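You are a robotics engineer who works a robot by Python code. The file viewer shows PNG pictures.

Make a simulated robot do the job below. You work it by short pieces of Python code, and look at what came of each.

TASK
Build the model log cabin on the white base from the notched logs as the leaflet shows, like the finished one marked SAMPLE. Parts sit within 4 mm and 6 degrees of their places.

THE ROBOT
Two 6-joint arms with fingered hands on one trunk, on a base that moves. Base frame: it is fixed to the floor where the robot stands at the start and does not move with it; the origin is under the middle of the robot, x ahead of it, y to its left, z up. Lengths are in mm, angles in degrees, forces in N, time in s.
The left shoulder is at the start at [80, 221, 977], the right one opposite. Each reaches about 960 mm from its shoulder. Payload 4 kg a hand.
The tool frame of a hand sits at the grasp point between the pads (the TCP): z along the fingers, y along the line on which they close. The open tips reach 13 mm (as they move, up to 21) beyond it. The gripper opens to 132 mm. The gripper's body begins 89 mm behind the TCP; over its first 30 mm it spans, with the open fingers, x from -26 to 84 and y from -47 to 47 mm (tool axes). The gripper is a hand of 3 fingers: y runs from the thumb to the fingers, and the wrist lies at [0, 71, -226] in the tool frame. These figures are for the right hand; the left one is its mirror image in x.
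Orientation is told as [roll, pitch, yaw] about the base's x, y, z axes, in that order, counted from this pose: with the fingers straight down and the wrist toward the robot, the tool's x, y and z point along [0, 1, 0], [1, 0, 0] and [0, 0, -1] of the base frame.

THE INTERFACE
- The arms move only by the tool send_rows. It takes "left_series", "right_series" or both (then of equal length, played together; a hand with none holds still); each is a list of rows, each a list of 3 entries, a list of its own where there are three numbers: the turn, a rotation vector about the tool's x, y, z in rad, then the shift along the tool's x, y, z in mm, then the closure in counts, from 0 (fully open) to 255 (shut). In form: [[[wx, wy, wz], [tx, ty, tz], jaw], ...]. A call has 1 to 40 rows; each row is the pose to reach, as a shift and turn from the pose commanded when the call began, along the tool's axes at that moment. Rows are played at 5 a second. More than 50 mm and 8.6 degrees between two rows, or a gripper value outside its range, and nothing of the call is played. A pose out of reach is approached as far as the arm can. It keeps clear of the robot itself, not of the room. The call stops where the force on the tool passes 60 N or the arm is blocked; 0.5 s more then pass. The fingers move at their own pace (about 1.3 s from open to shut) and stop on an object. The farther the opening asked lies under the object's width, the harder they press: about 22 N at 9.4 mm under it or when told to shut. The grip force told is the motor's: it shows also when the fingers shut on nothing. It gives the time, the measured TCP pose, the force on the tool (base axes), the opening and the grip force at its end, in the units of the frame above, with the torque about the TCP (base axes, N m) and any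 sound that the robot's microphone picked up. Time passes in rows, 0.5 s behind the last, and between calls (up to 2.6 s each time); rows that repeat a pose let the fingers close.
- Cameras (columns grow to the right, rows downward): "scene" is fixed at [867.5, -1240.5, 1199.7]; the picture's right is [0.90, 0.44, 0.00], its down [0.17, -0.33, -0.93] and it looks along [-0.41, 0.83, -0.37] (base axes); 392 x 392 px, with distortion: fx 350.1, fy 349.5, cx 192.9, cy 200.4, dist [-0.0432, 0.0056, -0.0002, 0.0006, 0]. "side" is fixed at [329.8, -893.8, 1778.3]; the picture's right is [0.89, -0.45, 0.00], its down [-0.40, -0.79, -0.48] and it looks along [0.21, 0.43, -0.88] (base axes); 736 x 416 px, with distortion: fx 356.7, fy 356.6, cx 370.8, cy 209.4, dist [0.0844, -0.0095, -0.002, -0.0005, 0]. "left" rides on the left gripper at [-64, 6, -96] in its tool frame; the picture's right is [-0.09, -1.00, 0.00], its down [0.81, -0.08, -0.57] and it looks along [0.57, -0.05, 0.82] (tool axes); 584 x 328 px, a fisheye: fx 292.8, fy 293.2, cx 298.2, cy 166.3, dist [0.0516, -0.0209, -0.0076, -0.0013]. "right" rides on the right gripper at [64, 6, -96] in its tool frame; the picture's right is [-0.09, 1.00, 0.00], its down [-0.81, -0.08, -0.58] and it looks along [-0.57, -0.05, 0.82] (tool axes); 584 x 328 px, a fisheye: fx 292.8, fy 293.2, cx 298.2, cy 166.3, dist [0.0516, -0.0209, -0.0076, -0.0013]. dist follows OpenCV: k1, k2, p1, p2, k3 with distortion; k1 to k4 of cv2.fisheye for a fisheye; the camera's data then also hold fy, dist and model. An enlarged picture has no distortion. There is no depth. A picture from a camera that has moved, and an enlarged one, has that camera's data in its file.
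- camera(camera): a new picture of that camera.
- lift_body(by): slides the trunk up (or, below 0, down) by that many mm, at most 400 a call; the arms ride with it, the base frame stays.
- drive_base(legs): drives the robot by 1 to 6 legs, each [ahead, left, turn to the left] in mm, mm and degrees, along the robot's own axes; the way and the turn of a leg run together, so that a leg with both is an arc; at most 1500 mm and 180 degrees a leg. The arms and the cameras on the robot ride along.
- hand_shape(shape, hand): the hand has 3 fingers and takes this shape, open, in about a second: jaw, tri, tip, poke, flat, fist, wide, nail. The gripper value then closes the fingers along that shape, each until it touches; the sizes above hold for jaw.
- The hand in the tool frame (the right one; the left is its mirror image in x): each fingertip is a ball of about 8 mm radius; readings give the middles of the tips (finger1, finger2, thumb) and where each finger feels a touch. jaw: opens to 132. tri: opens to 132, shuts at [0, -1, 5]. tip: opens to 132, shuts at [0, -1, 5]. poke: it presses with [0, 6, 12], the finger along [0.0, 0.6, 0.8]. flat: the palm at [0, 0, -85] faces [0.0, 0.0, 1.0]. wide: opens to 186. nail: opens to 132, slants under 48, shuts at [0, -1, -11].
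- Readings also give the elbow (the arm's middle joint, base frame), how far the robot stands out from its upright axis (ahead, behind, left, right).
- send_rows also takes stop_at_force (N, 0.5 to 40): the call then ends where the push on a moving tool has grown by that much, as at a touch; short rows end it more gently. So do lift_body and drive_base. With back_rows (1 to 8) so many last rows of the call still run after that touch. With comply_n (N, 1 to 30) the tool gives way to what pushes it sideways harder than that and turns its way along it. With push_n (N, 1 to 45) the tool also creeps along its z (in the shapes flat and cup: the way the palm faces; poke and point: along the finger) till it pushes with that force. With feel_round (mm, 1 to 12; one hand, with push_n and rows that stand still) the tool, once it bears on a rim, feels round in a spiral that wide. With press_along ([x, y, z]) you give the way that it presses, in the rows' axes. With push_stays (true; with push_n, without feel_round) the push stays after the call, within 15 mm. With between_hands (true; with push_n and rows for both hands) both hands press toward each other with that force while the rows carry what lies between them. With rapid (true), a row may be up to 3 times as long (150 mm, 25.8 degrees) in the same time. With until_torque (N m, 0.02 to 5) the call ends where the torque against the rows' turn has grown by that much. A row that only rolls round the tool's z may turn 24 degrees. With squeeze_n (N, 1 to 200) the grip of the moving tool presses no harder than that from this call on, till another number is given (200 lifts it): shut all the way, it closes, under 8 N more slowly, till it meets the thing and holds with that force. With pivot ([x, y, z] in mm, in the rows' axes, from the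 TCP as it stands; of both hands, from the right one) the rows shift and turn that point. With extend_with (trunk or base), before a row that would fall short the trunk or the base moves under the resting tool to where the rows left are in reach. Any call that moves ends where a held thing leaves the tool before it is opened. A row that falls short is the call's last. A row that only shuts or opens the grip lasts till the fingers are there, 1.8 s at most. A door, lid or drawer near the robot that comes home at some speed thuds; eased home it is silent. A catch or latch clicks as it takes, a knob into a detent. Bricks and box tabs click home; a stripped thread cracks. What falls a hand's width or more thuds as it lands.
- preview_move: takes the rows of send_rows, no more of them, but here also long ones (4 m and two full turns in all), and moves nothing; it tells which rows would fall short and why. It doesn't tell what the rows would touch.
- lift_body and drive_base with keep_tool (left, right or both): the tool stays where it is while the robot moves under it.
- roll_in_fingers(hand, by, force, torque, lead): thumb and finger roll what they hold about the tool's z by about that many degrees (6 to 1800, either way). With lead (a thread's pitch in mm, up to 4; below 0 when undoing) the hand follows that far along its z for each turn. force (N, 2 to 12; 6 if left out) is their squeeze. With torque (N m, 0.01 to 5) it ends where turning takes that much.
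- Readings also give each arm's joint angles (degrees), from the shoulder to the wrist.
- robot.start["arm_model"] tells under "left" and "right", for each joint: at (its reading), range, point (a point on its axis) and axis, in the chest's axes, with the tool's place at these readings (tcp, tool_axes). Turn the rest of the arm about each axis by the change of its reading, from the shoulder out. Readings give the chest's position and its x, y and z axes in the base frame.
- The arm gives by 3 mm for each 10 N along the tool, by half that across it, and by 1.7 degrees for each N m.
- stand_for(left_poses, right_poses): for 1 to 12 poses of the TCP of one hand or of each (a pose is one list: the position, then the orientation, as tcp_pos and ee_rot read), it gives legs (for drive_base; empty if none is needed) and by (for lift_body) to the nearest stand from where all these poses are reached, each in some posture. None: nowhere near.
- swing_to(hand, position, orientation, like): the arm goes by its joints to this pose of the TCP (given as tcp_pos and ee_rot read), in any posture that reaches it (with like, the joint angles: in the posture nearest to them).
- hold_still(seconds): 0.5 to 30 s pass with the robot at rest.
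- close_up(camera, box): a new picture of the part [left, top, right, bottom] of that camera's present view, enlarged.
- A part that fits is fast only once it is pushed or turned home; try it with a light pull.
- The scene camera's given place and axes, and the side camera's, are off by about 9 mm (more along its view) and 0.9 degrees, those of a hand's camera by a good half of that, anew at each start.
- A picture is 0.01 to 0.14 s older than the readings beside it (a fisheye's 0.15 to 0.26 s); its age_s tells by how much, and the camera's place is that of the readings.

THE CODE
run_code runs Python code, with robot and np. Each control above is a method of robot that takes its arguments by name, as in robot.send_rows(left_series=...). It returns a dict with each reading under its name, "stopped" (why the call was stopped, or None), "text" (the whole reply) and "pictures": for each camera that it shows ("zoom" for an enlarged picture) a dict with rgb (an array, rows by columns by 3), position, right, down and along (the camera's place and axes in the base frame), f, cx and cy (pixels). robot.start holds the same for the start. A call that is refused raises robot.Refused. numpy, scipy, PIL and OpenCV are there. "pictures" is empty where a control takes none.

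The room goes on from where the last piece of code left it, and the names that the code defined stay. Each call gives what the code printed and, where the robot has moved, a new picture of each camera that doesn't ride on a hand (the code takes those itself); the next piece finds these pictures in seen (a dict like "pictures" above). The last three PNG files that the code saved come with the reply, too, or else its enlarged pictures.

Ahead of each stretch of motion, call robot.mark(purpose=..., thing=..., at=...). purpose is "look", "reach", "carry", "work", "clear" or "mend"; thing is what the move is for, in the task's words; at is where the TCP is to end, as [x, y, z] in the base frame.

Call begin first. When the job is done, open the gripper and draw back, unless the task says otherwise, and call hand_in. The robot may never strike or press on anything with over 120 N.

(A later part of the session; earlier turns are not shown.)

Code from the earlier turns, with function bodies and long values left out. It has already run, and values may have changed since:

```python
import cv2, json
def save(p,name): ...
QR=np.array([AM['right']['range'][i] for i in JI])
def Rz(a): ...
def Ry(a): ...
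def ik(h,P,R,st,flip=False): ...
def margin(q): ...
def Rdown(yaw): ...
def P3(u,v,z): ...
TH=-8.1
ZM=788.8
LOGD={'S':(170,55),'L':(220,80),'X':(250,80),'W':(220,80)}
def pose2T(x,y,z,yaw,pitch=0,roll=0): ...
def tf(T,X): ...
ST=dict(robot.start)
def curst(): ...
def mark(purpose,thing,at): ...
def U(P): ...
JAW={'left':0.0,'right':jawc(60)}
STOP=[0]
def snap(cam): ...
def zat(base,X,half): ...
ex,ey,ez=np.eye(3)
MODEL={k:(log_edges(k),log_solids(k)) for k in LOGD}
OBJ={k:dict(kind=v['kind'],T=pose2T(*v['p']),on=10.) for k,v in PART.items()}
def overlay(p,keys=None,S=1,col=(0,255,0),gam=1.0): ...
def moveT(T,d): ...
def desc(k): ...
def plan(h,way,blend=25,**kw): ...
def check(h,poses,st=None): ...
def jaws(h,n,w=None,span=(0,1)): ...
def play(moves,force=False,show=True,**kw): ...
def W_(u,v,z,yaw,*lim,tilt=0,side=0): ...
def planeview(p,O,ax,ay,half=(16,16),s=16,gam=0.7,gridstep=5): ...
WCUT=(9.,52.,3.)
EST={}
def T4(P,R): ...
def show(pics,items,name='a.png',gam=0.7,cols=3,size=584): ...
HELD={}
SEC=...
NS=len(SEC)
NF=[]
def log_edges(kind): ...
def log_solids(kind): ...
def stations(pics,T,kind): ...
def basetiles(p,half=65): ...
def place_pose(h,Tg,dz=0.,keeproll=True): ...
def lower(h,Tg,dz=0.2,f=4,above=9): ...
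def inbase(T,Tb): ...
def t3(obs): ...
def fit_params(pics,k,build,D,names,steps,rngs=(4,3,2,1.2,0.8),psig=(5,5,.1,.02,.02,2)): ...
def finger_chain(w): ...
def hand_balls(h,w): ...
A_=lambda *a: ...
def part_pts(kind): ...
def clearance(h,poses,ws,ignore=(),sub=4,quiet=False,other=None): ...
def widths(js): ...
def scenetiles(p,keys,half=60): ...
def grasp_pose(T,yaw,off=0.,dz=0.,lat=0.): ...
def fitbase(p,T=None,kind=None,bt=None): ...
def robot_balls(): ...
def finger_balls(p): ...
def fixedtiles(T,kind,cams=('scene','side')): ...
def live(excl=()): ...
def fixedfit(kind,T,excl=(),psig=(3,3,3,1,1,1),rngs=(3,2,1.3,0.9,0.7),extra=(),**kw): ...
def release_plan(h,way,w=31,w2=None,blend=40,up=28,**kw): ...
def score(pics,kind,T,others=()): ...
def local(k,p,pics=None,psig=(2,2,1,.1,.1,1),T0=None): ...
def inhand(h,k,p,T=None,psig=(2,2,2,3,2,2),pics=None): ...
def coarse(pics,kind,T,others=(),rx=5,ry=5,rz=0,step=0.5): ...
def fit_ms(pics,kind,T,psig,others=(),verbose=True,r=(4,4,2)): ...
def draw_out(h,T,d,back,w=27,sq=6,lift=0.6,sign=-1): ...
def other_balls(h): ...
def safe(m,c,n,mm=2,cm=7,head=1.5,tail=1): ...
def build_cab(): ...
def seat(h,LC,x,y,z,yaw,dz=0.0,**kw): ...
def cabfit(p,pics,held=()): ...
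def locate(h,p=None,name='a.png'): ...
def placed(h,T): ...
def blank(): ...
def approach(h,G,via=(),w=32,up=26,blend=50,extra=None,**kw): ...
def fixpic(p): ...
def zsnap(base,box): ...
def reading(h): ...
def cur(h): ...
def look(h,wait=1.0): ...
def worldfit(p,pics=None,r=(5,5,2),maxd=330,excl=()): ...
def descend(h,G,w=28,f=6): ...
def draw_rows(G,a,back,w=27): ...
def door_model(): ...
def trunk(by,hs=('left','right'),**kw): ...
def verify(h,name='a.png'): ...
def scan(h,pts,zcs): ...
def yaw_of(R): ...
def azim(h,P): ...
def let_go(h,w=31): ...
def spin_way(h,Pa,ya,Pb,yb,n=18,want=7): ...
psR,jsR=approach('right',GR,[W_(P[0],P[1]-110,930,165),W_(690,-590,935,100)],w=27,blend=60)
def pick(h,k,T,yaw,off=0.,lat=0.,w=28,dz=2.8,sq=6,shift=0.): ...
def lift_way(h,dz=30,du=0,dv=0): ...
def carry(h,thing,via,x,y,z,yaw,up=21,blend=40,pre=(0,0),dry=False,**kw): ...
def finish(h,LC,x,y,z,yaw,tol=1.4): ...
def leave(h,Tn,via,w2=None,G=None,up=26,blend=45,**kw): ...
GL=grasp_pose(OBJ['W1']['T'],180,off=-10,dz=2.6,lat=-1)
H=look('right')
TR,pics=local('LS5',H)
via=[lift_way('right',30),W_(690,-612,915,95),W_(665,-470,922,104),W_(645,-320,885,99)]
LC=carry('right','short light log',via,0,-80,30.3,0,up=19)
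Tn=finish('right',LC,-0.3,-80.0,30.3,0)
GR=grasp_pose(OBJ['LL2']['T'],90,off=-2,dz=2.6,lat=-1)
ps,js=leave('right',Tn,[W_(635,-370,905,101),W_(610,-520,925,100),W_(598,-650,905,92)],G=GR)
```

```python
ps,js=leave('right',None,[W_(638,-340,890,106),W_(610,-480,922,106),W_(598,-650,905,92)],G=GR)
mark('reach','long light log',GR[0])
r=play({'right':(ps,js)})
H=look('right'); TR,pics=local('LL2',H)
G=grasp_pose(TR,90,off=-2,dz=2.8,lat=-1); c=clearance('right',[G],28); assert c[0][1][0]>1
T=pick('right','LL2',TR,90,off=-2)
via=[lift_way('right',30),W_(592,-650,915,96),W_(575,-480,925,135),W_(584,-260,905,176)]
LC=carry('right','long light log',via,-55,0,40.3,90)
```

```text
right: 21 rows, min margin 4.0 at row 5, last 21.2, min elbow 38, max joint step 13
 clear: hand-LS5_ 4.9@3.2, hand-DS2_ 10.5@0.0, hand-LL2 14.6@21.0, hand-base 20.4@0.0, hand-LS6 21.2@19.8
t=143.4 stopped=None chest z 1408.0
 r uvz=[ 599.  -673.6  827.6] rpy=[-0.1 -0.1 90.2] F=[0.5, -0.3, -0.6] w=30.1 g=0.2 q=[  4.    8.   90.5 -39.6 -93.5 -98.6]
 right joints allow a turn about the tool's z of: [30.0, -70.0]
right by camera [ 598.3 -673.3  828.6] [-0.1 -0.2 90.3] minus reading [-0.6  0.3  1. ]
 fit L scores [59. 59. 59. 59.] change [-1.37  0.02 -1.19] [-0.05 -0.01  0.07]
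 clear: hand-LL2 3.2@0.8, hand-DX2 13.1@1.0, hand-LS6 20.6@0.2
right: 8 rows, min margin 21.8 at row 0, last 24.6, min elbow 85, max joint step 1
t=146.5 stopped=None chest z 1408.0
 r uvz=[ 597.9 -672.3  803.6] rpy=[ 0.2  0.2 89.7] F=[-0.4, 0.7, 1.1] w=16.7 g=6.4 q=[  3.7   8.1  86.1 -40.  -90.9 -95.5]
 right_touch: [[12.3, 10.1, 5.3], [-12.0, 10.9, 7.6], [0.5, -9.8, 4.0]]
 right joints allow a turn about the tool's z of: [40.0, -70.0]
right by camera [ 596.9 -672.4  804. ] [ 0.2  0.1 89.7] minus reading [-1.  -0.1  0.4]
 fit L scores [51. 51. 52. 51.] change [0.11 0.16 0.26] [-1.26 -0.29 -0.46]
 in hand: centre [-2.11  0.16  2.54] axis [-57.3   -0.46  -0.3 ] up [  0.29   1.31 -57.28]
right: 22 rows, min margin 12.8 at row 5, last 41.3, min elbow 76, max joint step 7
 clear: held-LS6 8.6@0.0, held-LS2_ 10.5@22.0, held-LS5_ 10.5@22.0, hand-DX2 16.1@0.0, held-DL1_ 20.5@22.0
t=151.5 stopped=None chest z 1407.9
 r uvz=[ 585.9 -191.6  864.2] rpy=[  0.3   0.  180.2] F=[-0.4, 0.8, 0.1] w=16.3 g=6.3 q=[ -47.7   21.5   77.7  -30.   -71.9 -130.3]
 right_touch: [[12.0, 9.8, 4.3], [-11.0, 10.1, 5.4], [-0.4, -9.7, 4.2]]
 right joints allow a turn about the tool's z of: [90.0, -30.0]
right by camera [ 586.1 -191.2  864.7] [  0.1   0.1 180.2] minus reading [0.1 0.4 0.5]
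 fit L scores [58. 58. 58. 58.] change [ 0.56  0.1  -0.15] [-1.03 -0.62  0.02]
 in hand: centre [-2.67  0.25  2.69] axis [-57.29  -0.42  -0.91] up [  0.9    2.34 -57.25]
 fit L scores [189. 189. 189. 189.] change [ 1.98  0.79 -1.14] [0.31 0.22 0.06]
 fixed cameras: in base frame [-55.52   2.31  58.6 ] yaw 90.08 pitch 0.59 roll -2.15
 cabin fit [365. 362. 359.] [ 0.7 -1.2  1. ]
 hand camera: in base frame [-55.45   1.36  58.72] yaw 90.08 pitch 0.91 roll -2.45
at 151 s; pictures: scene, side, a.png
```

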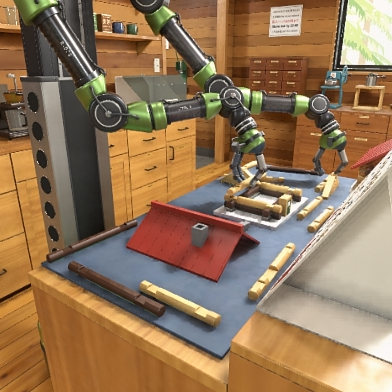

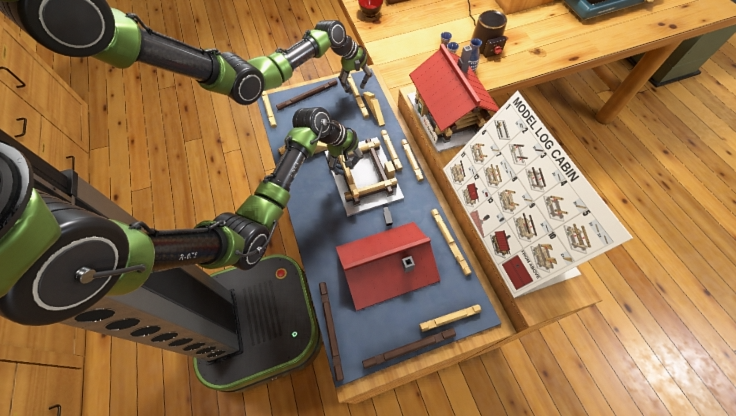

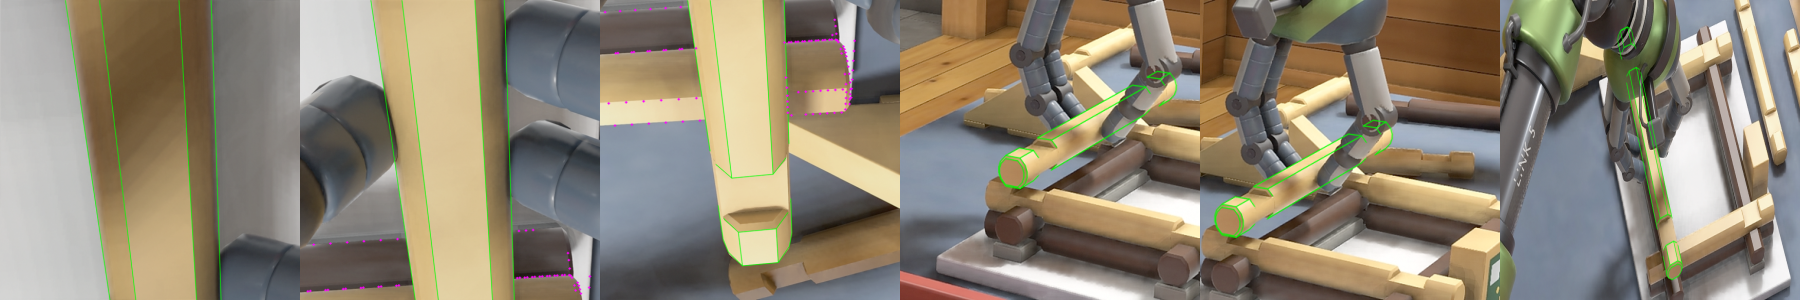

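```python
Tn=finish('right',LC,-55.0,-0.2,40.3,90)
Lp=look('left',0); TL,pics=local('W1',Lp)
sb=dict(robot.start['pictures']['scene']); sb.update(cam='scene',stop=STOP[0])
T2_=OBJ['W2']['T']; pw=zat(sb,tf(T2_,[35,0,0]),33); sd_=dict(robot.start['pictures']['side']); sd_.update(cam='side',stop=STOP[0]); pw2=zat(sd_,tf(T2_,[35,0,0]),62)
a=planeview(pw,tf(T2_,[35,10,0]),T2_[:3,0],T2_[:3,2],half=(45,15),s=10)
b=planeview(pw2,tf(T2_,[35,0,10]),T2_[:3,0],T2_[:3,1],half=(45,15),s=10)
pl=zat(Lp,tf(TL,[30,0,5]),60); c=planeview(pl,tf(TL,[35,0,10]),TL[:3,0],TL[:3,1],half=(45,15),s=10); d=planeview(pl,tf(TL,[35,0,0]),TL[:3,0],TL[:3,1],half=(45,15),s=10)
save(np.vstack([np.hstack([a,b]),np.hstack([c,d])]),'b.png')
```

```text
right: 7 rows, min margin 41.6 at row 0, last 43.0, min elbow 73, max joint step 1
goal [ 586.6 -193.1  846.4]
t=153.2 stopped=None chest z 1407.9
 r uvz=[ 586.  -193.1  844.4] rpy=[  1.1   0.6 180.2] F=[-0.8, -0.1, 0.8] w=15.1 g=5.9 q=[ -47.9   21.5   74.5  -31.6  -69.6 -128.7]
 right_touch: [[12.1, 9.9, 5.6], [-10.6, 9.1, 5.0], [-0.7, -9.9, 4.0]]
 right joints allow a turn about the tool's z of: [120.0, -30.0]
right by camera [ 586.5 -193.5  845.1] [  1.1   0.6 180.2] minus reading [ 0.5 -0.4  0.7]
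 fit L scores [190. 190. 195. 194.] change [ 2.38  0.29 -0.09] [ 2.12 -0.17  0.13]
 in base frame [-54.59   0.35  40.02] yaw 90.11 pitch -0.04 roll -0.87
left by camera [732.8 162.3 828.2] [  0.2   0.2 180.4] minus reading [ 0.4 -0.1 -0.6]
 fit W scores [53. 53. 53. 53.] change [0.67 0.89 0.23] [ 0.02 -0.05  0.01]
at 153 s; pictures: scene, side, a.png, b.png
```

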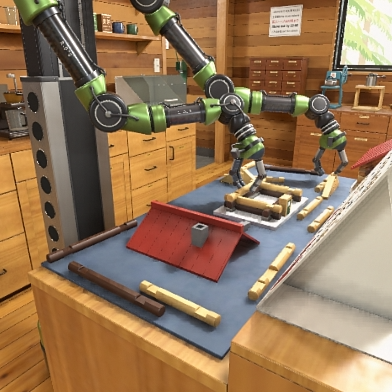

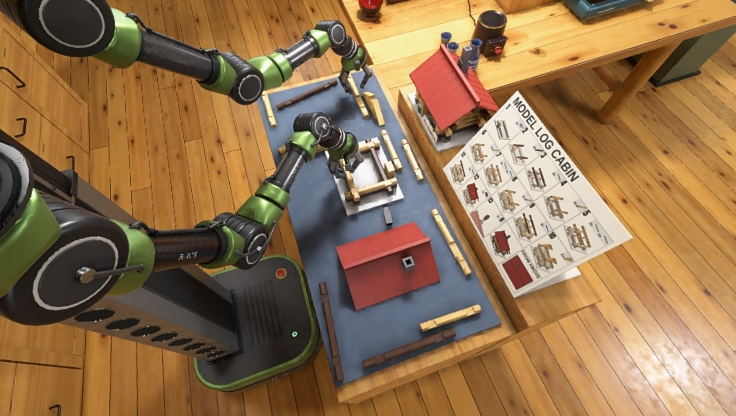

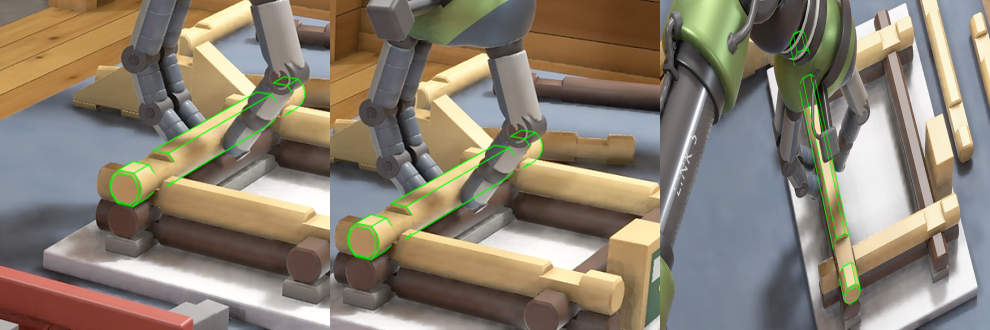

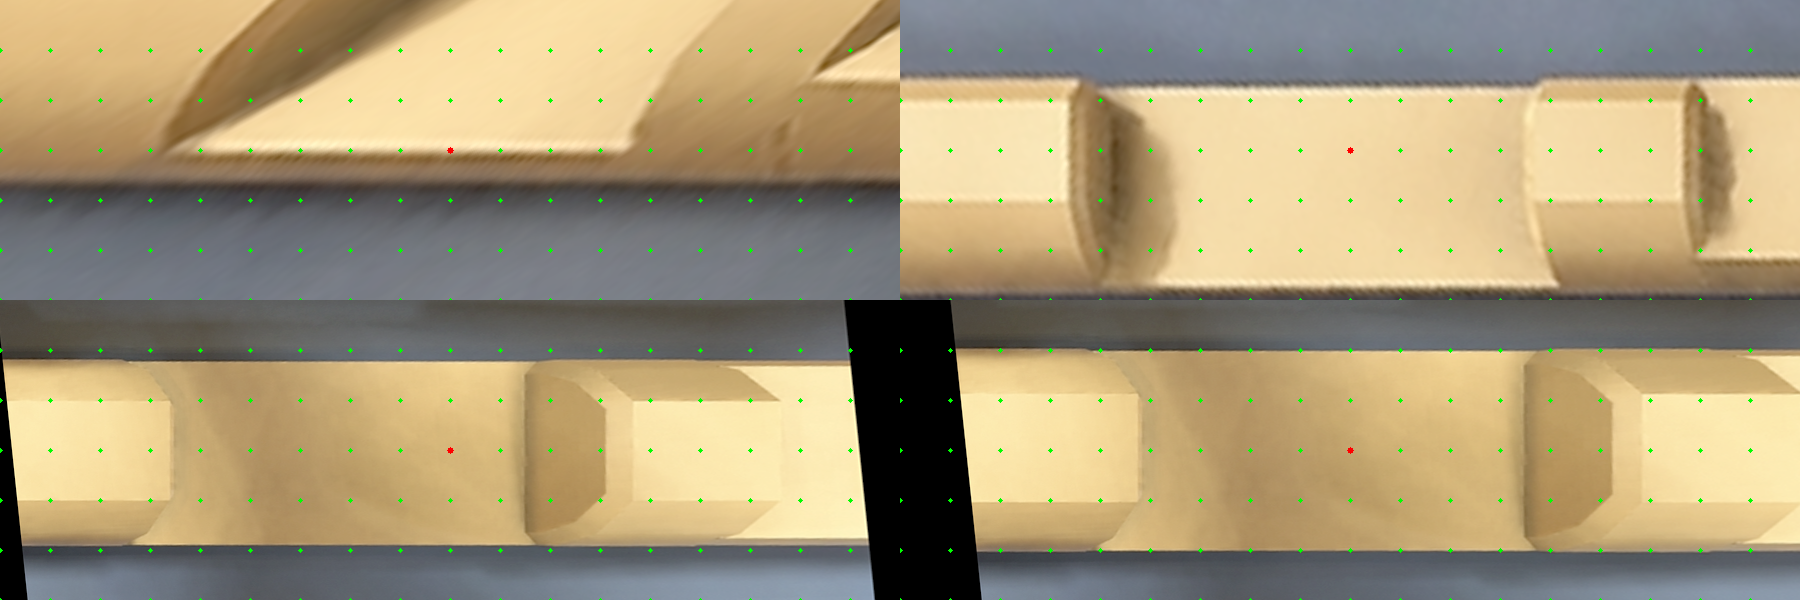

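```python
def w_edges():
    global WCUT
    WCUT=(9.,50.5,0.); E=log_edges('W')
    for x in(7.,53.5):
        for i in range(NS):
            p,q=SEC[i],SEC[(i+1)%NS]
            if min(p[1],q[1])>1: E.append((A_(x,*p),A_(x,*q),NF[i],NF[i],False))
    for sy in(-1,1): E.append((A_(10,sy*10,0),A_(50,sy*10,0),ez,ey*sy,False))
    oc=[(NF[i],NF[i][1:]@SEC[i]) for i in range(NS)]; seg=lambda a,b,extra=[]: oc+[(ex,b),(-ex,-a)]+extra
    S=[seg(-109,-91.2),seg(-68.7,7.5),seg(53,68.7),seg(91.2,109),seg(-109,7.5,[(ez,5.),(-ez,5.)]),seg(53,109,[(ez,5.),(-ez,5.)]),seg(7,54,[(ez,0.)])]
    return E,S
MODEL['W']=w_edges()
st=curst(); best=[]
def mg(h,u,v,z,y,zc):
    s=ik(h,*W_(u,v,z,y),st[:3]+(zc,))
    return -99 if s is None else min(margin(s[0]),(s[0][2]-25)/1.5)
for zc in(1408,1430,1450,1470):
    b=[]
    for u in(450,465,480):
        for v in range(-320,-179,20):
            for a in range(10,61,5):
                if u-110*np.sin(np.radians(a))<388 or u+110*np.sin(np.radians(a))>536 and v-110*np.cos(np.radians(a))>-335: continue
                if v-110*np.cos(np.radians(a))<-395: continue
                b.append((min(mg('left',u,v,803,a,zc),mg('left',u,v,830,a,zc),mg('right',u,v,803,a+180,zc),mg('right',u,v,830,a+180,zc)),u,v,a))
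    print(zc,sorted(b)[-3:],'front',mg('right',696,-192,845,180,zc),'W1',mg('left',732,158,803,180,zc))
```

```text
1408 [(4.691663610084447, 480, -320, 50), (5.714231419796278, 480, -300, 55), (7.624234905002922, 480, -320, 55)] front 13.544472790981251 W1 13.620347075024185
1430 [(7.499339604667924, 480, -320, 50), (8.514308560105007, 480, -300, 55), (10.41363368644869, 480, -320, 55)] front 8.996839970297922 W1 8.470483919853345
1450 [(9.48827688682752, 480, -320, 50), (11.09680286934288, 480, -300, 55), (12.986581521726677, 480, -320, 55)] front 3.185643178801508 W1 1.4909419963485722
1470 [(11.411363903446784, 480, -280, 55), (13.720494005843477, 480, -300, 55), (15.601196849158256, 480, -320, 55)] front -99 W1 -99
at 153 s; pictures: none, as the robot has not moved
```

```python
def mg(h,u,v,z,y,zc,br=0,st_=None):
    s=ik(h,*W_(u,v,z,y),(st_ or st)[:3]+(zc,))
    if s is None or br*s[0][5]<0: return -99
    return round(min(margin(s[0]),(s[0][2]-25)/1.5),1)
for zc in(1408,1440,1470,1500,1530):
    b=[]
    for u in(440,455,470):
        for v in range(-320,-159,20):
            for a in range(0,61,5):
                if u-110*np.sin(np.radians(a))<388 or u+110*np.sin(np.radians(a))>533 and v-110*np.cos(np.radians(a))>-335: continue
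                if v-110*np.cos(np.radians(a))<-395 and u+110*np.sin(np.radians(a))>465: continue
                b.append((min(mg('left',u,v,803,a,zc),mg('left',u,v,830,a,zc),mg('right',u,v,803,a+180,zc,-1),mg('right',u,v,830,a+180,zc,-1)),u,v,a))
    print(zc,[(float(m),u,v,a) for m,u,v,a in sorted(b)[-4:]])
```

```text
1408 [(-6.2, 470, -260, 40), (-5.2, 470, -300, 35), (-4.9, 455, -300, 35), (-4.4, 470, -280, 40)]
1440 [(-2.4, 455, -280, 35), (-1.9, 470, -260, 40), (-0.9, 470, -300, 35), (-0.7, 455, -300, 35)]
1470 [(1.6, 470, -280, 35), (1.7, 470, -300, 35), (1.8, 455, -280, 35), (3.5, 455, -300, 35)]
1500 [(4.4, 455, -260, 35), (4.9, 455, -300, 35), (5.8, 470, -280, 35), (6.1, 455, -280, 35)]
1530 [(8.4, 470, -280, 30), (8.9, 455, -260, 35), (8.9, 470, -260, 35), (9.6, 455, -280, 35)]
at 153 s; pictures: none, as the robot has not moved
```

```python
print([ (mg('left',460,-275,z,33,1518),mg('right',460,-275,z,213,1518,-1)) for z in(803,830,860)],[mg('left',407,217,z,0,1518) for z in(803,830,860,900)])
ps,js=leave('right',Tn,[W_(560,-330,900,182),W_(530,-470,915,186)])
mark('clear','long light log',ps[-1][0])
r=play({'right':(ps,js)})
Lp=look('left',0); TL,pics=local('W1',Lp)
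G=grasp_pose(TL,180,off=-10,dz=2.8,lat=-1); c=clearance('left',[G],27)
```

```text
[(11.6, 14.0), (7.4, 12.3), (2.9, 10.8)] [16.0, 10.8, 5.7, -0.6]
right: 15 rows, min margin 2.9 at row 14, last 2.9, min elbow 73, max joint step 9
 clear: hand-LL2_ 4.3@0.0, hand-DL1_ 9.5@0.0, hand-base 22.5@0.0, hand-roof 24.9@15.0, hand-LS5_ 26.6@6.5
t=157.6 stopped=None chest z 1408.4
 r uvz=[ 530.6 -469.6  916.2] rpy=[ -0.2   0.  185.8] F=[-0.5, 0.4, 1.1] w=28.7 g=0.0 q=[ -17.9   -8.2  123.2   -7.7  -75.7 -168.9]
 right joints allow a turn about the tool's z of: [80.0, 0.0]
left by camera [732.7 162.2 828.3] [  0.2   0.2 180.4] minus reading [ 0.4 -0.  -0.6]
 fit W scores [77. 76. 76. 75.] change [0.74 0.95 0.04] [ 0.   -0.02  0.01]
 clear: hand-G1 -4.1@1.0, hand-W1 1.9@1.0
at 158 s; pictures: scene, side, 634_zoom.png, 635_zoom.png, 636_zoom.png
```

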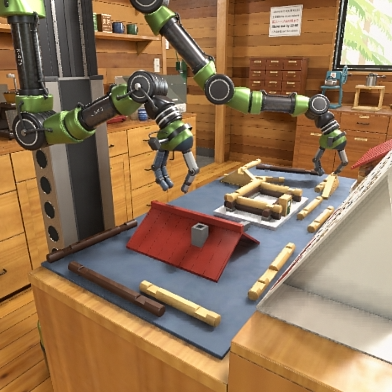

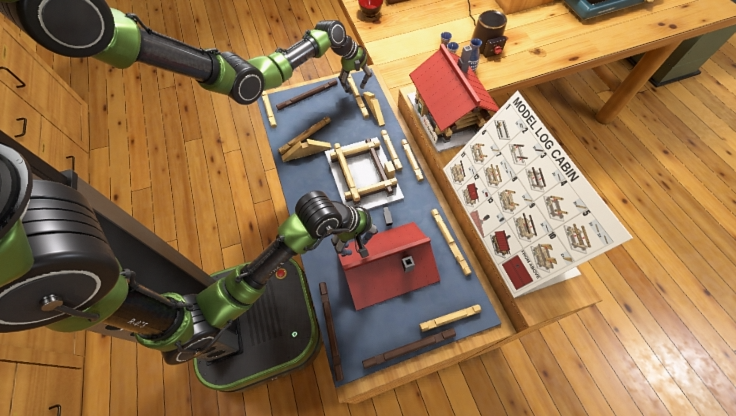

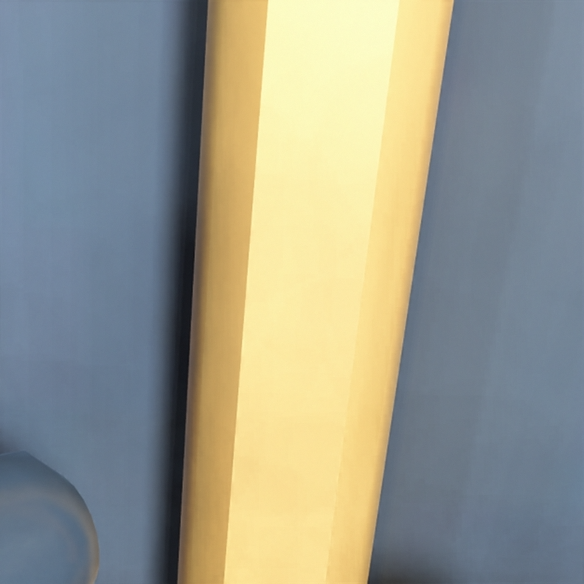

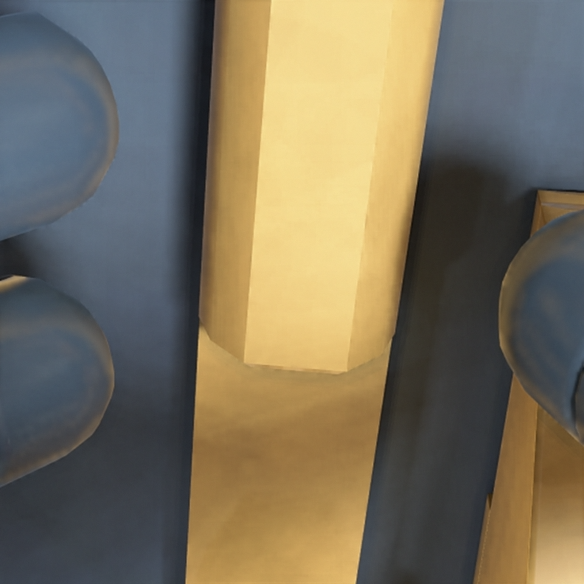

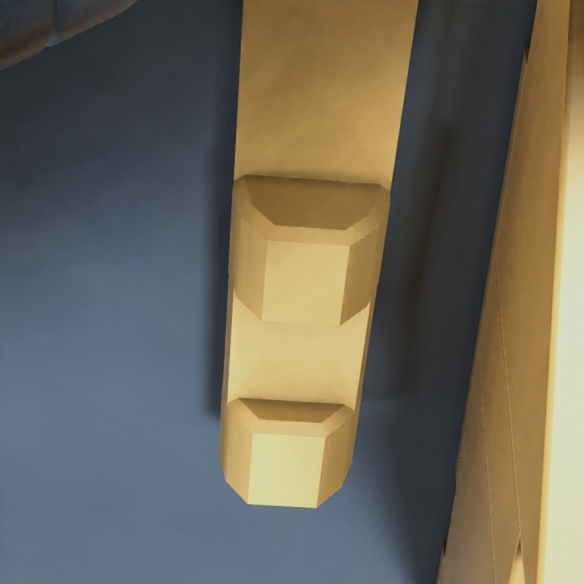

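```python
G=grasp_pose(TL,180,off=-21,dz=2.8,lat=-1); c=clearance('left',[G],27); assert c[0][1][0]>1.5
mark('reach','window log',G[0])
T=pick('left','W1',TL,180,off=-21,w=27)
Tset=pose2T(*P3(460,-275,ZM+10),123+TH); Pp=place_pose('left',Tset,20)
mark('carry','window log',Pp[0]-[0,0,20])
r=trunk(110)
P=U(cur('left')[0])
way=[W_(600,10,912,125),W_(480,-200,885,62),(Pp[0]+[0,0,14],Pp[1]),(Pp[0],Pp[1],12.)]
ps=plan('left',way,blend=50); m=check('left',ps); c=clearance('left',ps,19,other=other_balls('left')); print(yaw_of(Pp[1]))
```

```text
clear: hand-W1 1.9@1.0, hand-G1 8.4@1.0
left: 8 rows, min margin 31.9 at row 0, last 36.2, min elbow 42, max joint step 2
t=160.4 stopped=None chest z 1408.4
 l uvz=[733.5 172.2 802.3] rpy=[ -0.3  -0.2 180.3] F=[0.0, 0.8, 0.6] w=15.8 g=6.0 q=[ 31.4  35.5  44.9  26.1 -47.7 137. ]
 left_touch: [[-11.8, 9.1, 4.9], [12.4, 8.5, 4.7], [-0.2, -11.4, 4.4]]
 left joints allow a turn about the tool's z of: [30.0, -20.0]
left by camera [731.7 171.8 802.5] [ -0.2  -0.2 180.3] minus reading [-1.7 -0.4  0.2]
 fit W scores [77. 76. 71. 78.] change [ 0.5   1.49 -0.67] [ 0.27 -0.15 -0.37]
 in hand: centre [21.5  -1.49  3.47] axis [57.3   0.37 -0.16] up [ -0.17   0.27 -57.3 ]
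t=162.4 stopped=None chest z 1519.1
 l uvz=[732.  170.8 913.1] rpy=[ -0.3  -0.2 180.3] F=[-0.2, -0.4, 0.6] w=16.0 g=6.0 q=[ 31.4  35.5  44.8  26.2 -47.6 136.9]
 r uvz=[ 529.4 -468.8 1023.8] rpy=[ -0.1  -0.1 185.8] F=[0.2, 0.6, -0.4] w=28.7 g=0.0 q=[ -18.    -8.3  123.1   -7.7  -75.5 -168.9]
 left_touch: [[-11.9, 9.2, 5.1], [11.0, 8.1, 4.4], [-0.2, -9.8, 4.2]]
left: 25 rows, min margin 7.2 at row 17, last 10.2, min elbow 44, max joint step 7
 clear: held-LS5_ 12.4@18.5, held-LL2_ 21.1@16.2, held-DS2_ 25.4@19.0, held-G2 29.6@10.2
33.37046304804274
at 162 s; pictures: scene, side, a.png
```

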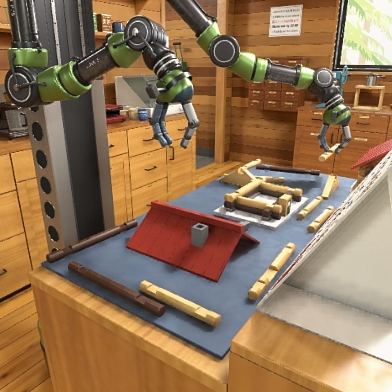

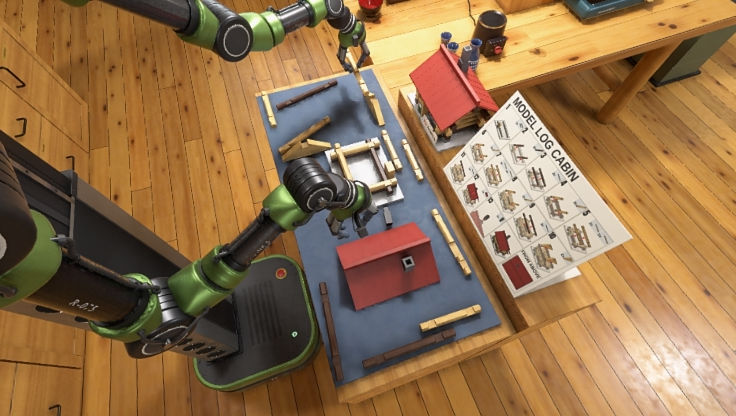

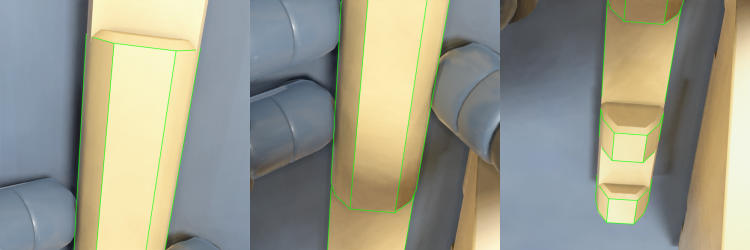

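```python
safe(m,c,len(ps))
r=play({'left':(ps,jaws('left',len(ps)))})
p=look('left'); T,pics=inhand('left','W1',p)
Tf=fit_ms(fixedtiles(T,'W'),'W',T,(3,3,3,.5,.4,.4),live(),r=(3.5,3.5,2.3)); print(desc(Tf))
Tg=moveT(pose2T(*Tf[:2,3],ZM+10,desc(Tf)[3]+TH),np.r_[T[:3,3]-Tf[:3,3],0,0,0])
r=lower('left',Tg,dz=0.2,f=3)
Tf=verify('left'); print(desc(Tf)); assert abs(Tf[2,3]-ZM-10)<1.5
HELD.pop('left'); OBJ['W1'].update(T=pose2T(*Tf[:2,3],ZM+10,desc(Tf)[3]+TH),live=True)
GL=grasp_pose(OBJ['LS1']['T'],0,off=-26,dz=2.6,lat=-1); print(U(GL[0]))
psL,jsL=leave('left',None,[W_(450,-180,880,45,tilt=-10),W_(420,-30,893,42,tilt=-14),W_(408,170,868,6,tilt=-5)],G=GL,up=24)
```

```text
t=167.7 stopped=None chest z 1518.9
 l uvz=[ 471.  -292.   825.8] rpy=[-0.3  0.  33.3] F=[-1.0, 0.0, 0.2] w=16.0 g=6.1 q=[ -18.3    2.3   78.2   31.7 -105.1   53.3]
 left_touch: [[-11.4, 10.4, 5.3], [11.4, 8.8, 4.5], [-0.2, -10.4, 4.4]]
 left joints allow a turn about the tool's z of: [30.0, -110.0]
left by camera [ 472.5 -291.8  824.2] [-0.3 -0.  33.3] minus reading [ 1.5  0.2 -1.6]
 fit W scores [82. 82. 76. 81.] change [-0.04 -0.62 -0.25] [1.28 1.11 0.76]
 in hand: centre [21.46 -0.88  3.72] axis [57.29 -0.4   0.93] up [  0.94   1.56 -57.27]
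 fit W scores [180. 154. 182. 181.] change [0.24 1.25 1.69] [-0.29  0.04 -0.06]
[ 458.9 -274.9  822.1  123.7]
left: 8 rows, min margin 10.2 at row 0, last 13.1, min elbow 71, max joint step 1
goal [ 472.5 -291.9  802.1]
t=169.8 stopped=None chest z 1518.9
 l uvz=[ 471.2 -291.1  802.7] rpy=[ 0.7  0.  33.3] F=[1.1, -0.3, 0.1] w=16.0 g=5.6 q=[ -18.5    3.9   72.5   30.8 -102.1   51.9]
 left_touch: [[-11.6, 9.5, 5.4], [11.0, 9.2, 4.8], [-0.3, -10.1, 3.8]]
 left joints allow a turn about the tool's z of: [230.0, -110.0]
left by camera [ 471.8 -292.7  803.3] [ 0.7  0.  33.3] minus reading [ 0.5 -1.6  0.6]
 fit W scores [155. 156. 157. 156.] change [-2.5  -0.18  2.3 ] [-0.21  0.1   0.  ]
 in base frame [-179.42  -88.79   -0.14] yaw 123.94 pitch -0.32 roll 1.35
[ 460.8 -277.1  802.1  123.7]
Traceback (most recent call last):
  File "code88", line 8, in <module>
    Tf=verify('left'); print(desc(Tf)); assert abs(Tf[2,3]-ZM-10)<1.5
                                               ^^^^^^^^^^^^^^^^^^^^^^
AssertionError
at 170 s; pictures: scene, side, a.png
```

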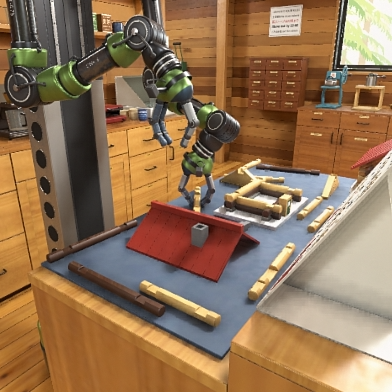

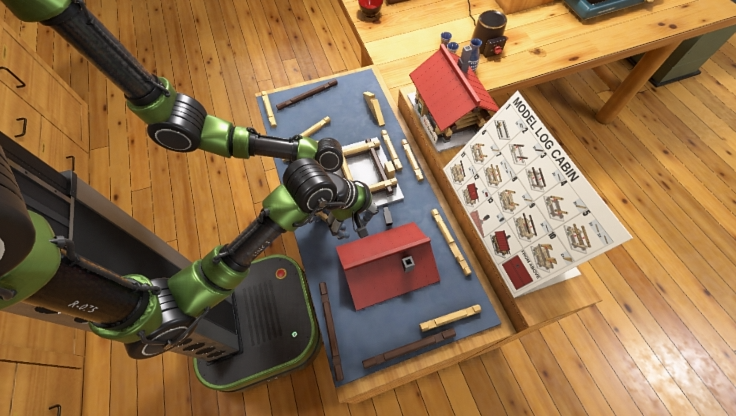

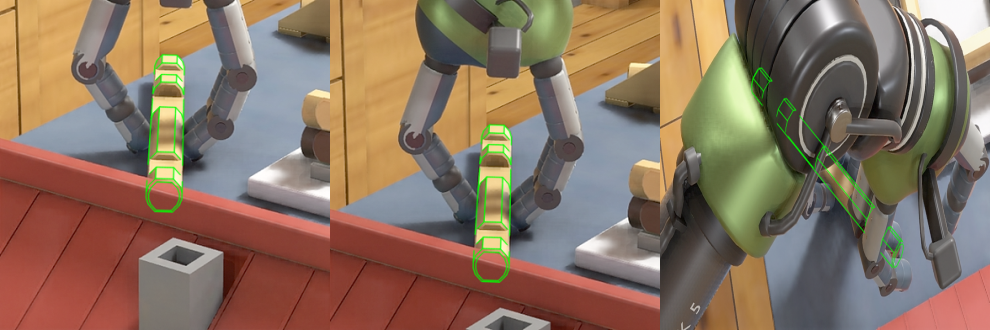

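```python
Tw=T4(*cur('left'))@HELD['left'][1]; print(desc(Tw))
HELD.pop('left'); OBJ['W1'].update(T=pose2T(*Tw[:2,3],ZM+10,desc(Tw)[3]+TH),live=True)
GL=grasp_pose(OBJ['LS1']['T'],0,off=-26,dz=2.6,lat=-1); print(U(GL[0]))
psL,jsL=leave('left',None,[W_(470,-190,872,58,tilt=-8),W_(440,-30,890,58,tilt=-14),W_(410,150,872,15,tilt=-8)],G=GL,up=24)
GR=grasp_pose(OBJ['W1']['T'],213,off=-3,dz=2.6,lat=-1); print(U(GR[0]),yaw_of(GR[1]))
psR=plan('right',[W_(490,-340,930,196),(GR[0]+[0,0,50],GR[1]),(GR[0]+[0,0,26],GR[1],12.)],blend=50); check('right',psR); clearance('right',psR,30)
def both_clear(psL,psR,wL=30,wR=30):
    n=max(len(psL),len(psR)); st=curst(); out=[]
    for i in range(n):
        S=[]
        for h,ps,w in(('left',psL,wL),('right',psR,wR)):
            P,R=ps[min(i,len(ps)-1)]; B=hand_balls(h,w); s=ik(h,P,R,st)
            S.append(np.vstack([np.c_[B[:,:3]@R.T+P,B[:,3]]]+([np.c_[np.linspace(s[1],s[2],8),np.linspace(75,58,8)]] if s else [])))
        out.append((np.linalg.norm(S[0][:,None,:3]-S[1][None,:,:3],axis=2)-S[0][:,None,3]-S[1][None,:,3]).min())
    print(' between arms',round(min(out)),'at row',int(np.argmin(out))); return min(out)
psR=[cur('right')]*10+psR
both_clear(psL,psR);
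```

```text
[ 459.2 -275.2  799.8  123.7]
[406.7 217.5 802.8]
left: 25 rows, min margin -6.0 at row 14, last 11.5, min elbow 59, max joint step 14
 clear: hand-W1 5.4@0.0, hand-DX1 10.5@25.0, hand-LS1 13.2@25.0, hand-G2 24.4@11.5, hand-DS2_ 29.8@0.0
Traceback (most recent call last):
  File "code89", line 5, in <module>
    psL,jsL=leave('left',None,[W_(470,-190,872,58,tilt=-8),W_(440,-30,890,58,tilt=-14),W_(410,150,872,15,tilt=-8)],G=GL,up=24)
            ~~~~~^^^^^^^^^^^^^^^^^^^^^^^^^^^^^^^^^^^^^^^^^^^^^^^^^^^^^^^^^^^^^^^^^^^^^^^^^^^^^^^^^^^^^^^^^^^^^^^^^^^^^^^^^^^^^
  File "code78", line 11, in leave
    ps,js=release_plan(h,way,w2=w2,blend=blend); m=check(h,ps); c=clearance(h,ps,widths(js),other=other_balls(h)); safe(m,c,len(ps),head=5,**kw)
                                                                                                                   ~~~~^^^^^^^^^^^^^^^^^^^^^^^^^
  File "code63", line 11, in safe
    assert m>mm and c[0][1][0]>-1.5 and all(d>cm for _,(d,x) in c if head<x<n-tail),'path not clear'
           ^^^^^^^^^^^^^^^^^^^^^^^^^^^^^^^^^^^^^^^^^^^^^^^^^^^^^^^^^^^^^^^^^^^^^^^^
AssertionError: path not clear
at 170 s; pictures: none, as the robot has not moved
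```

```python
import inspect
names=['W_','plan','check','clearance','other_balls','safe','play','jaws','jawc','go','approach','leave','release_plan','let_go','trunk','spin_way','jdense','timed','at','swing','look','local','grasp_pose','descend','draw_rows','pick','lift_way','carry','locate','seat','finish','verify','lower','place_pose','inhand','placed','slot','inbase','fit_ms','fit_obj','fixedtiles','fixedfit','cabfit','worldfit','fit_params','planeview','zat','zsnap','snap','tiles','logtiles','overlay','show','t3','desc','yaw_of','azim','drive_leg','mg','scan','ik','curst','mark','blank']
print(LOGD); print(LIM if 'LIM' in globals() else '')
print(ST.keys())
ps_=snap('side'); pc_=snap('scene')
save(np.hstack([cv2.resize(overlay(ps_,[k for k in OBJ if OBJ[k].get('live',True)],S=2),(1472,832)),cv2.resize(pc_['rgb'],(832,832))]),'a.png')
```

```text
{'S': (170, 55), 'L': (220, 80), 'X': (250, 80), 'W': (220, 80)}

dict_keys(['stopped', 'text', 'time_s', 'left_tcp_pos', 'left_ee_rot', 'left_wrist_force', 'left_ft_torque', 'left_grip_width', 'left_gripper_force', 'left_shape', 'left_fingertips', 'left_joint angles', 'left_elbow', 'right_tcp_pos', 'right_ee_rot', 'right_wrist_force', 'right_ft_torque', 'right_grip_width', 'right_gripper_force', 'right_shape', 'right_fingertips', 'right_joint angles', 'right_elbow', 'trunk travel left (down, up)', 'robot x, y, heading', 'stands out', 'chest position', 'chest axes', 'pictures', 'arm_model', "right joints allow a turn about the tool's z of", 'left_mean force', 'right_mean force', 'right_touch', 'stopped in row 6 (right hand)', 'stopped in row 9 (right hand)', 'stopped in row 8 (right hand)', "left joints allow a turn about the tool's z of", 'left_touch', 'stopped in row 16 (left hand)'])
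at 170 s; pictures: none, as the robot has not moved
```

```python
import os; print(os.getcwd())
ps_=snap('side'); pc_=snap('scene')
im=np.hstack([cv2.resize(overlay(ps_,[k for k in OBJ if OBJ[k].get('live',True)],S=2),(1472,832)),cv2.resize(pc_['rgb'],(832,832))])
save(im,'b.png'); print(im.shape)
```

```text
/workdir/runs/start0
(832, 2304, 3)
at 170 s; pictures: none, as the robot has not moved
```

View /workdir/runs/start0/b.png

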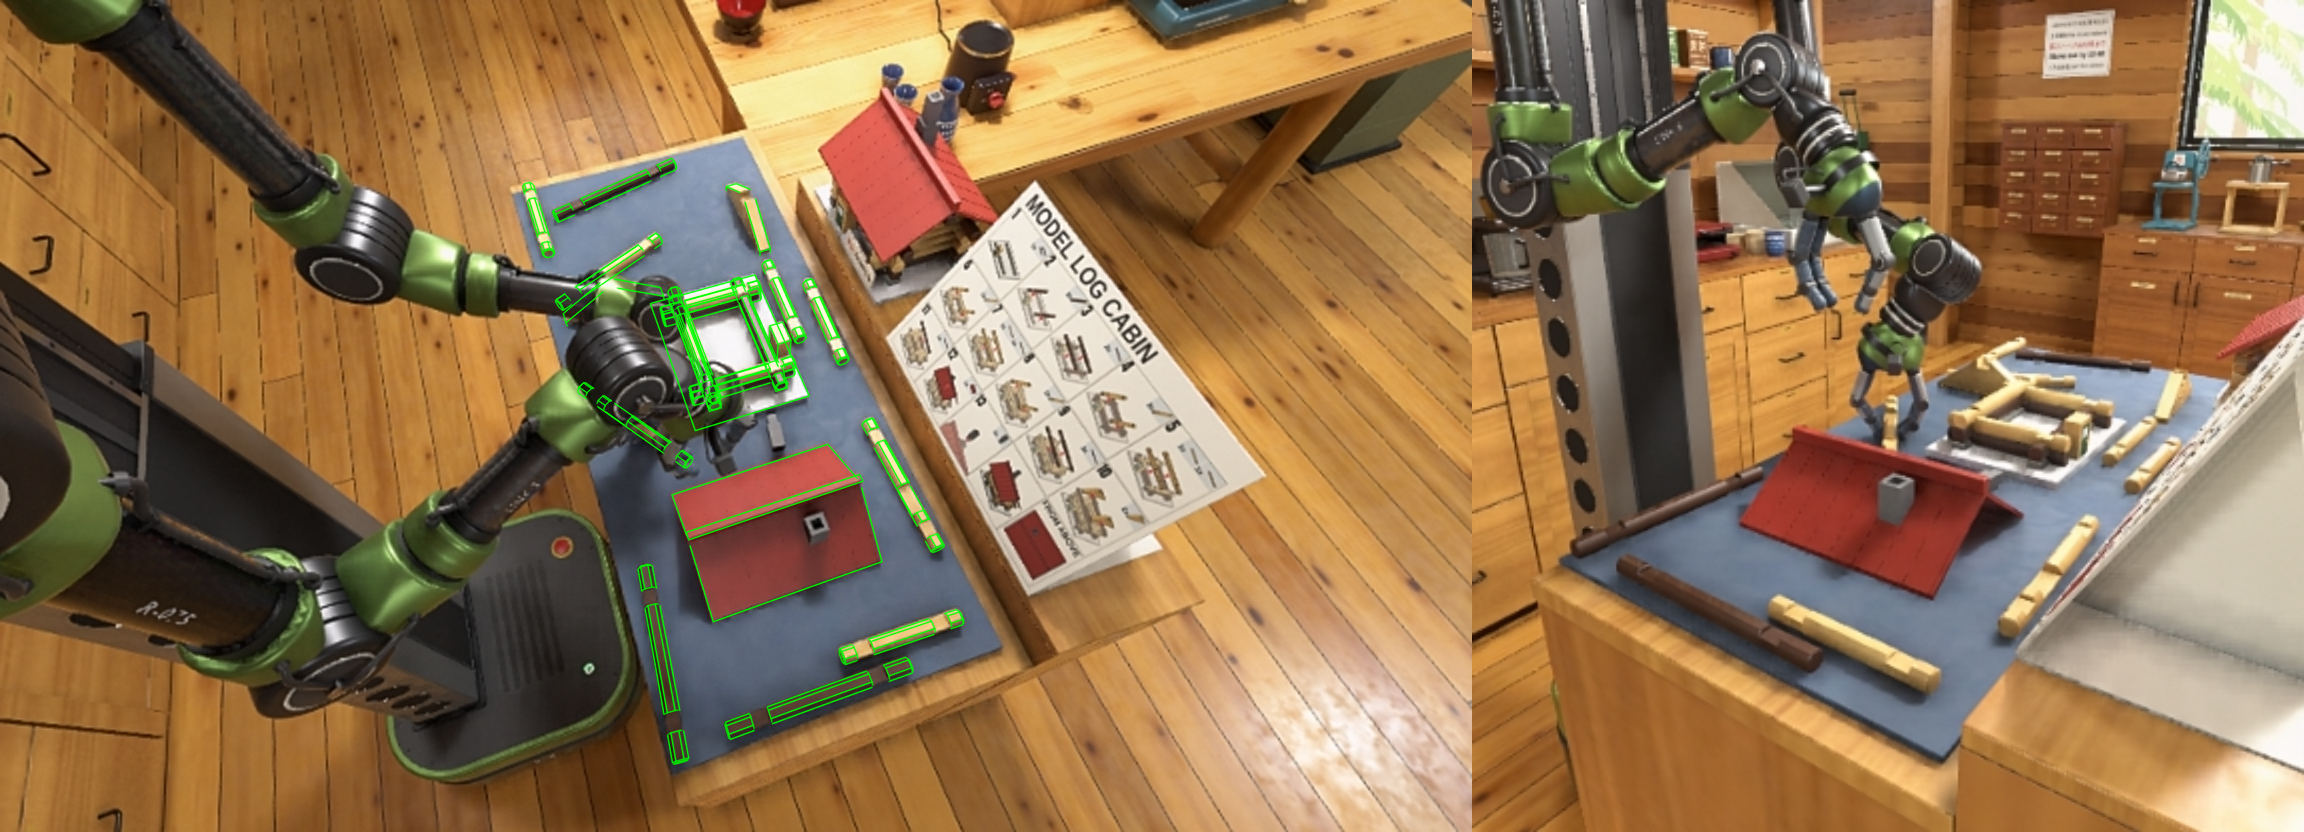

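```python
st=curst(); print(st, ST['trunk travel left (down, up)'], QR)
GL=grasp_pose(OBJ['LS1']['T'],0,off=-26,dz=2.6,lat=-1); print(U(GL[0]),yaw_of(GL[1]), U(cur('left')[0]),yaw_of(cur('left')[1]))
def leaned(h,P,yaw,want=7,st_=None):
    az=azim(h,P); s_=st_ or curst()
    for t in range(0,75,1):
        R=Rz(az+TH)@Ry(-t)@Rz(-az-TH)@Rdown(yaw+TH); s=ik(h,P,R,s_)
        if s is not None and 115-abs(s[0][4])>=want: break
    return t,R
for u,v,z,y in [(470,-290,860,33),(455,-220,880,33),(440,-150,890,30),(430,-80,890,25),(420,0,890,20),(412,80,880,10),(408,150,870,3),(407,200,850,0),(407,217,803,0)]:
    print(u,v,z,y,round(azim('left',P3(u,v,z))),leaned('left',P3(u,v,z),y)[0],mg('left',u,v,z,y,st[3]))
```

```text
(32.2, -360.0, -8.6, 1518.9) [-771.0, 69.0] [[-107.  107.]
 [ -66.  124.]
 [   2.  147.]
 [-164.  164.]
 [-115.  115.]
 [-172.  172.]]
[406.7 217.5 802.8] 0.20905525197760255 [ 471.8 -292.7  803.3] 33.31104873763326
470 -290 860 33 -30 5 4.2
455 -220 880 33 -19 15 -4.2
440 -150 890 30 -4 21 -11.7
430 -80 890 25 13 23 -16.0
420 0 890 20 31 25 -16.6
412 80 880 10 45 21 -10.4
408 150 870 3 54 14 -2.2
407 200 850 0 58 3 6.0
407 217 803 0 59 0 16.2
at 170 s; pictures: none, as the robot has not moved
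```

```python
def LW(h,u,v,z,yaw,*lim,t=None,want=7):
    P=P3(u,v,z)
    if t is None: t,R=leaned(h,P,yaw,want)
    else: az=azim(h,P); R=Rz(az+TH)@Ry(-t)@Rz(-az-TH)@Rdown(yaw+TH)
    return (P,R)+tuple(lim)
def body(h,P,R,w,st_=None):
    B=hand_balls(h,w); out=[np.c_[B[:,:3]@R.T+P,B[:,3]]]; s=ik(h,P,R,st_ or curst())
    if s is not None: out.append(np.c_[np.linspace(s[1],s[2],9),np.linspace(75,58,9)])
    if h in HELD:
        pp=part_pts(OBJ[HELD[h][0]]['kind']); out.append(np.c_[tf(T4(P,R)@HELD[h][1],pp[:,:3]),pp[:,3]])
    return np.vstack(out)
def both_clear(mv):
    n=max(len(m[0]) for m in mv.values()); ds=[]
    for i in range(n):
        bs=[body(h,*m[0][min(i,len(m[0])-1)][:2],widths(m[1])[min(i,len(m[1])-1)]) for h,m in mv.items()]
        ds.append((np.linalg.norm(bs[0][:,None,:3]-bs[1][None,:,:3],axis=2)-bs[0][:,None,3]-bs[1][None,:,3]).min())
    print(' between the arms',np.round(ds).astype(int)); return min(ds)
def delay(h,ps,js,k): return [cur(h)[:2]]*k+list(ps),[JAW[h]]*k+list(js)
via=[LW('left',462,-255,875,33,t=13),LW('left',442,-150,895,30,t=24),LW('left',425,-20,895,20,t=28),LW('left',412,100,885,8,t=22),LW('left',408,175,868,1,t=10)]
psL,jsL=leave('left',None,via,G=GL,w2=32)
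GR=grasp_pose(OBJ['W1']['T'],213,off=-3,dz=2.6,lat=-1); print(U(GR[0]),yaw_of(GR[1]),ik('right',*GR,st)[0].round())
way=[W_(490,-350,940,203),(GR[0]+[0,0,48],GR[1]),(GR[0]+[0,0,26],GR[1],12.)]
psR=plan('right',way,blend=50); check('right',psR); jsR=jaws('right',len(psR),32,(0,0.7)); clearance('right',psR,widths(jsR))
mv={'left':(psL,jsL),'right':delay('right',psR,jsR,len(psL)-len(psR)-2)}
both_clear(mv)
```

```text
left: 23 rows, min margin 6.5 at row 16, last 11.1, min elbow 59, max joint step 12
 clear: hand-W1 5.4@0.0, hand-DX1 11.7@23.0, hand-LS1 14.9@23.0, hand-DS2_ 29.8@0.0, hand-LS5_ 29.8@0.0
[ 460.9 -277.7  802.8] -146.2862324231763 [ -47.   -1.   78.  -13.  -38. -160.]
right: 13 rows, min margin 3.2 at row 0, last 10.7, min elbow 84, max joint step 7
 clear: hand-W1 14.9@13.0
 between the arms [131 131 130 129 125 125 148 188 223 244 252 232 212 193 177 170 175 193 205 208 209 210 210]
at 170 s; pictures: none, as the robot has not moved
```

```python
mark('reach','window log (right hand); next short light log (left hand)',GR[0])
r=play(mv)
pR=look('right'); TW,pics=local('W1',pR); print(desc(TW)); show(pics,[('W',TW)],'a.png',size=400)
pL=look('left',0); TL,picsL=local('LS1',pL); print(desc(TL)); show(picsL,[('S',TL)],'c.png',size=400)
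```

```text
t=175.8 stopped=None chest z 1519.5
 l uvz=[408.5 218.  832.2] rpy=[0.3 0.1 0. ] F=[0.4, -0.8, -0.4] w=30.0 g=0.0 q=[  48.2   16.5   60.6  -29.7 -104.3  -48.2]
 r uvz=[ 459.  -276.1  829.9] rpy=[  -0.1   -0.3 -146.3] F=[-0.1, -0.1, 0.3] w=29.6 g=0.0 q=[ -47.4   -3.4   85.2  -12.4  -43.5 -160.4]
 left joints allow a turn about the tool's z of: [120.0, -230.0]
 right joints allow a turn about the tool's z of: [340.0, 0.0]
right by camera [ 457.4 -276.3  829.2] [  -0.2   -0.3 -146.3] minus reading [-1.5 -0.3 -0.7]
 fit W scores [73. 72. 73. 71.] change [-0.82  1.34 -0.38] [-0.04  0.04 -0.02]
[ 458.6 -276.6  799.9  123.7]
left by camera [407.9 217.7 829.8] [0.1 0.2 0.1] minus reading [-0.6 -0.3 -2.4]
 fit S scores [46. 45. 32. 31.] change [ 1.42 -0.41 -1.72] [-0.02 -0.03  0.03]
[406.4 190.  798.5 -89.8]
at 176 s; pictures: scene, side, a.png, c.png
```

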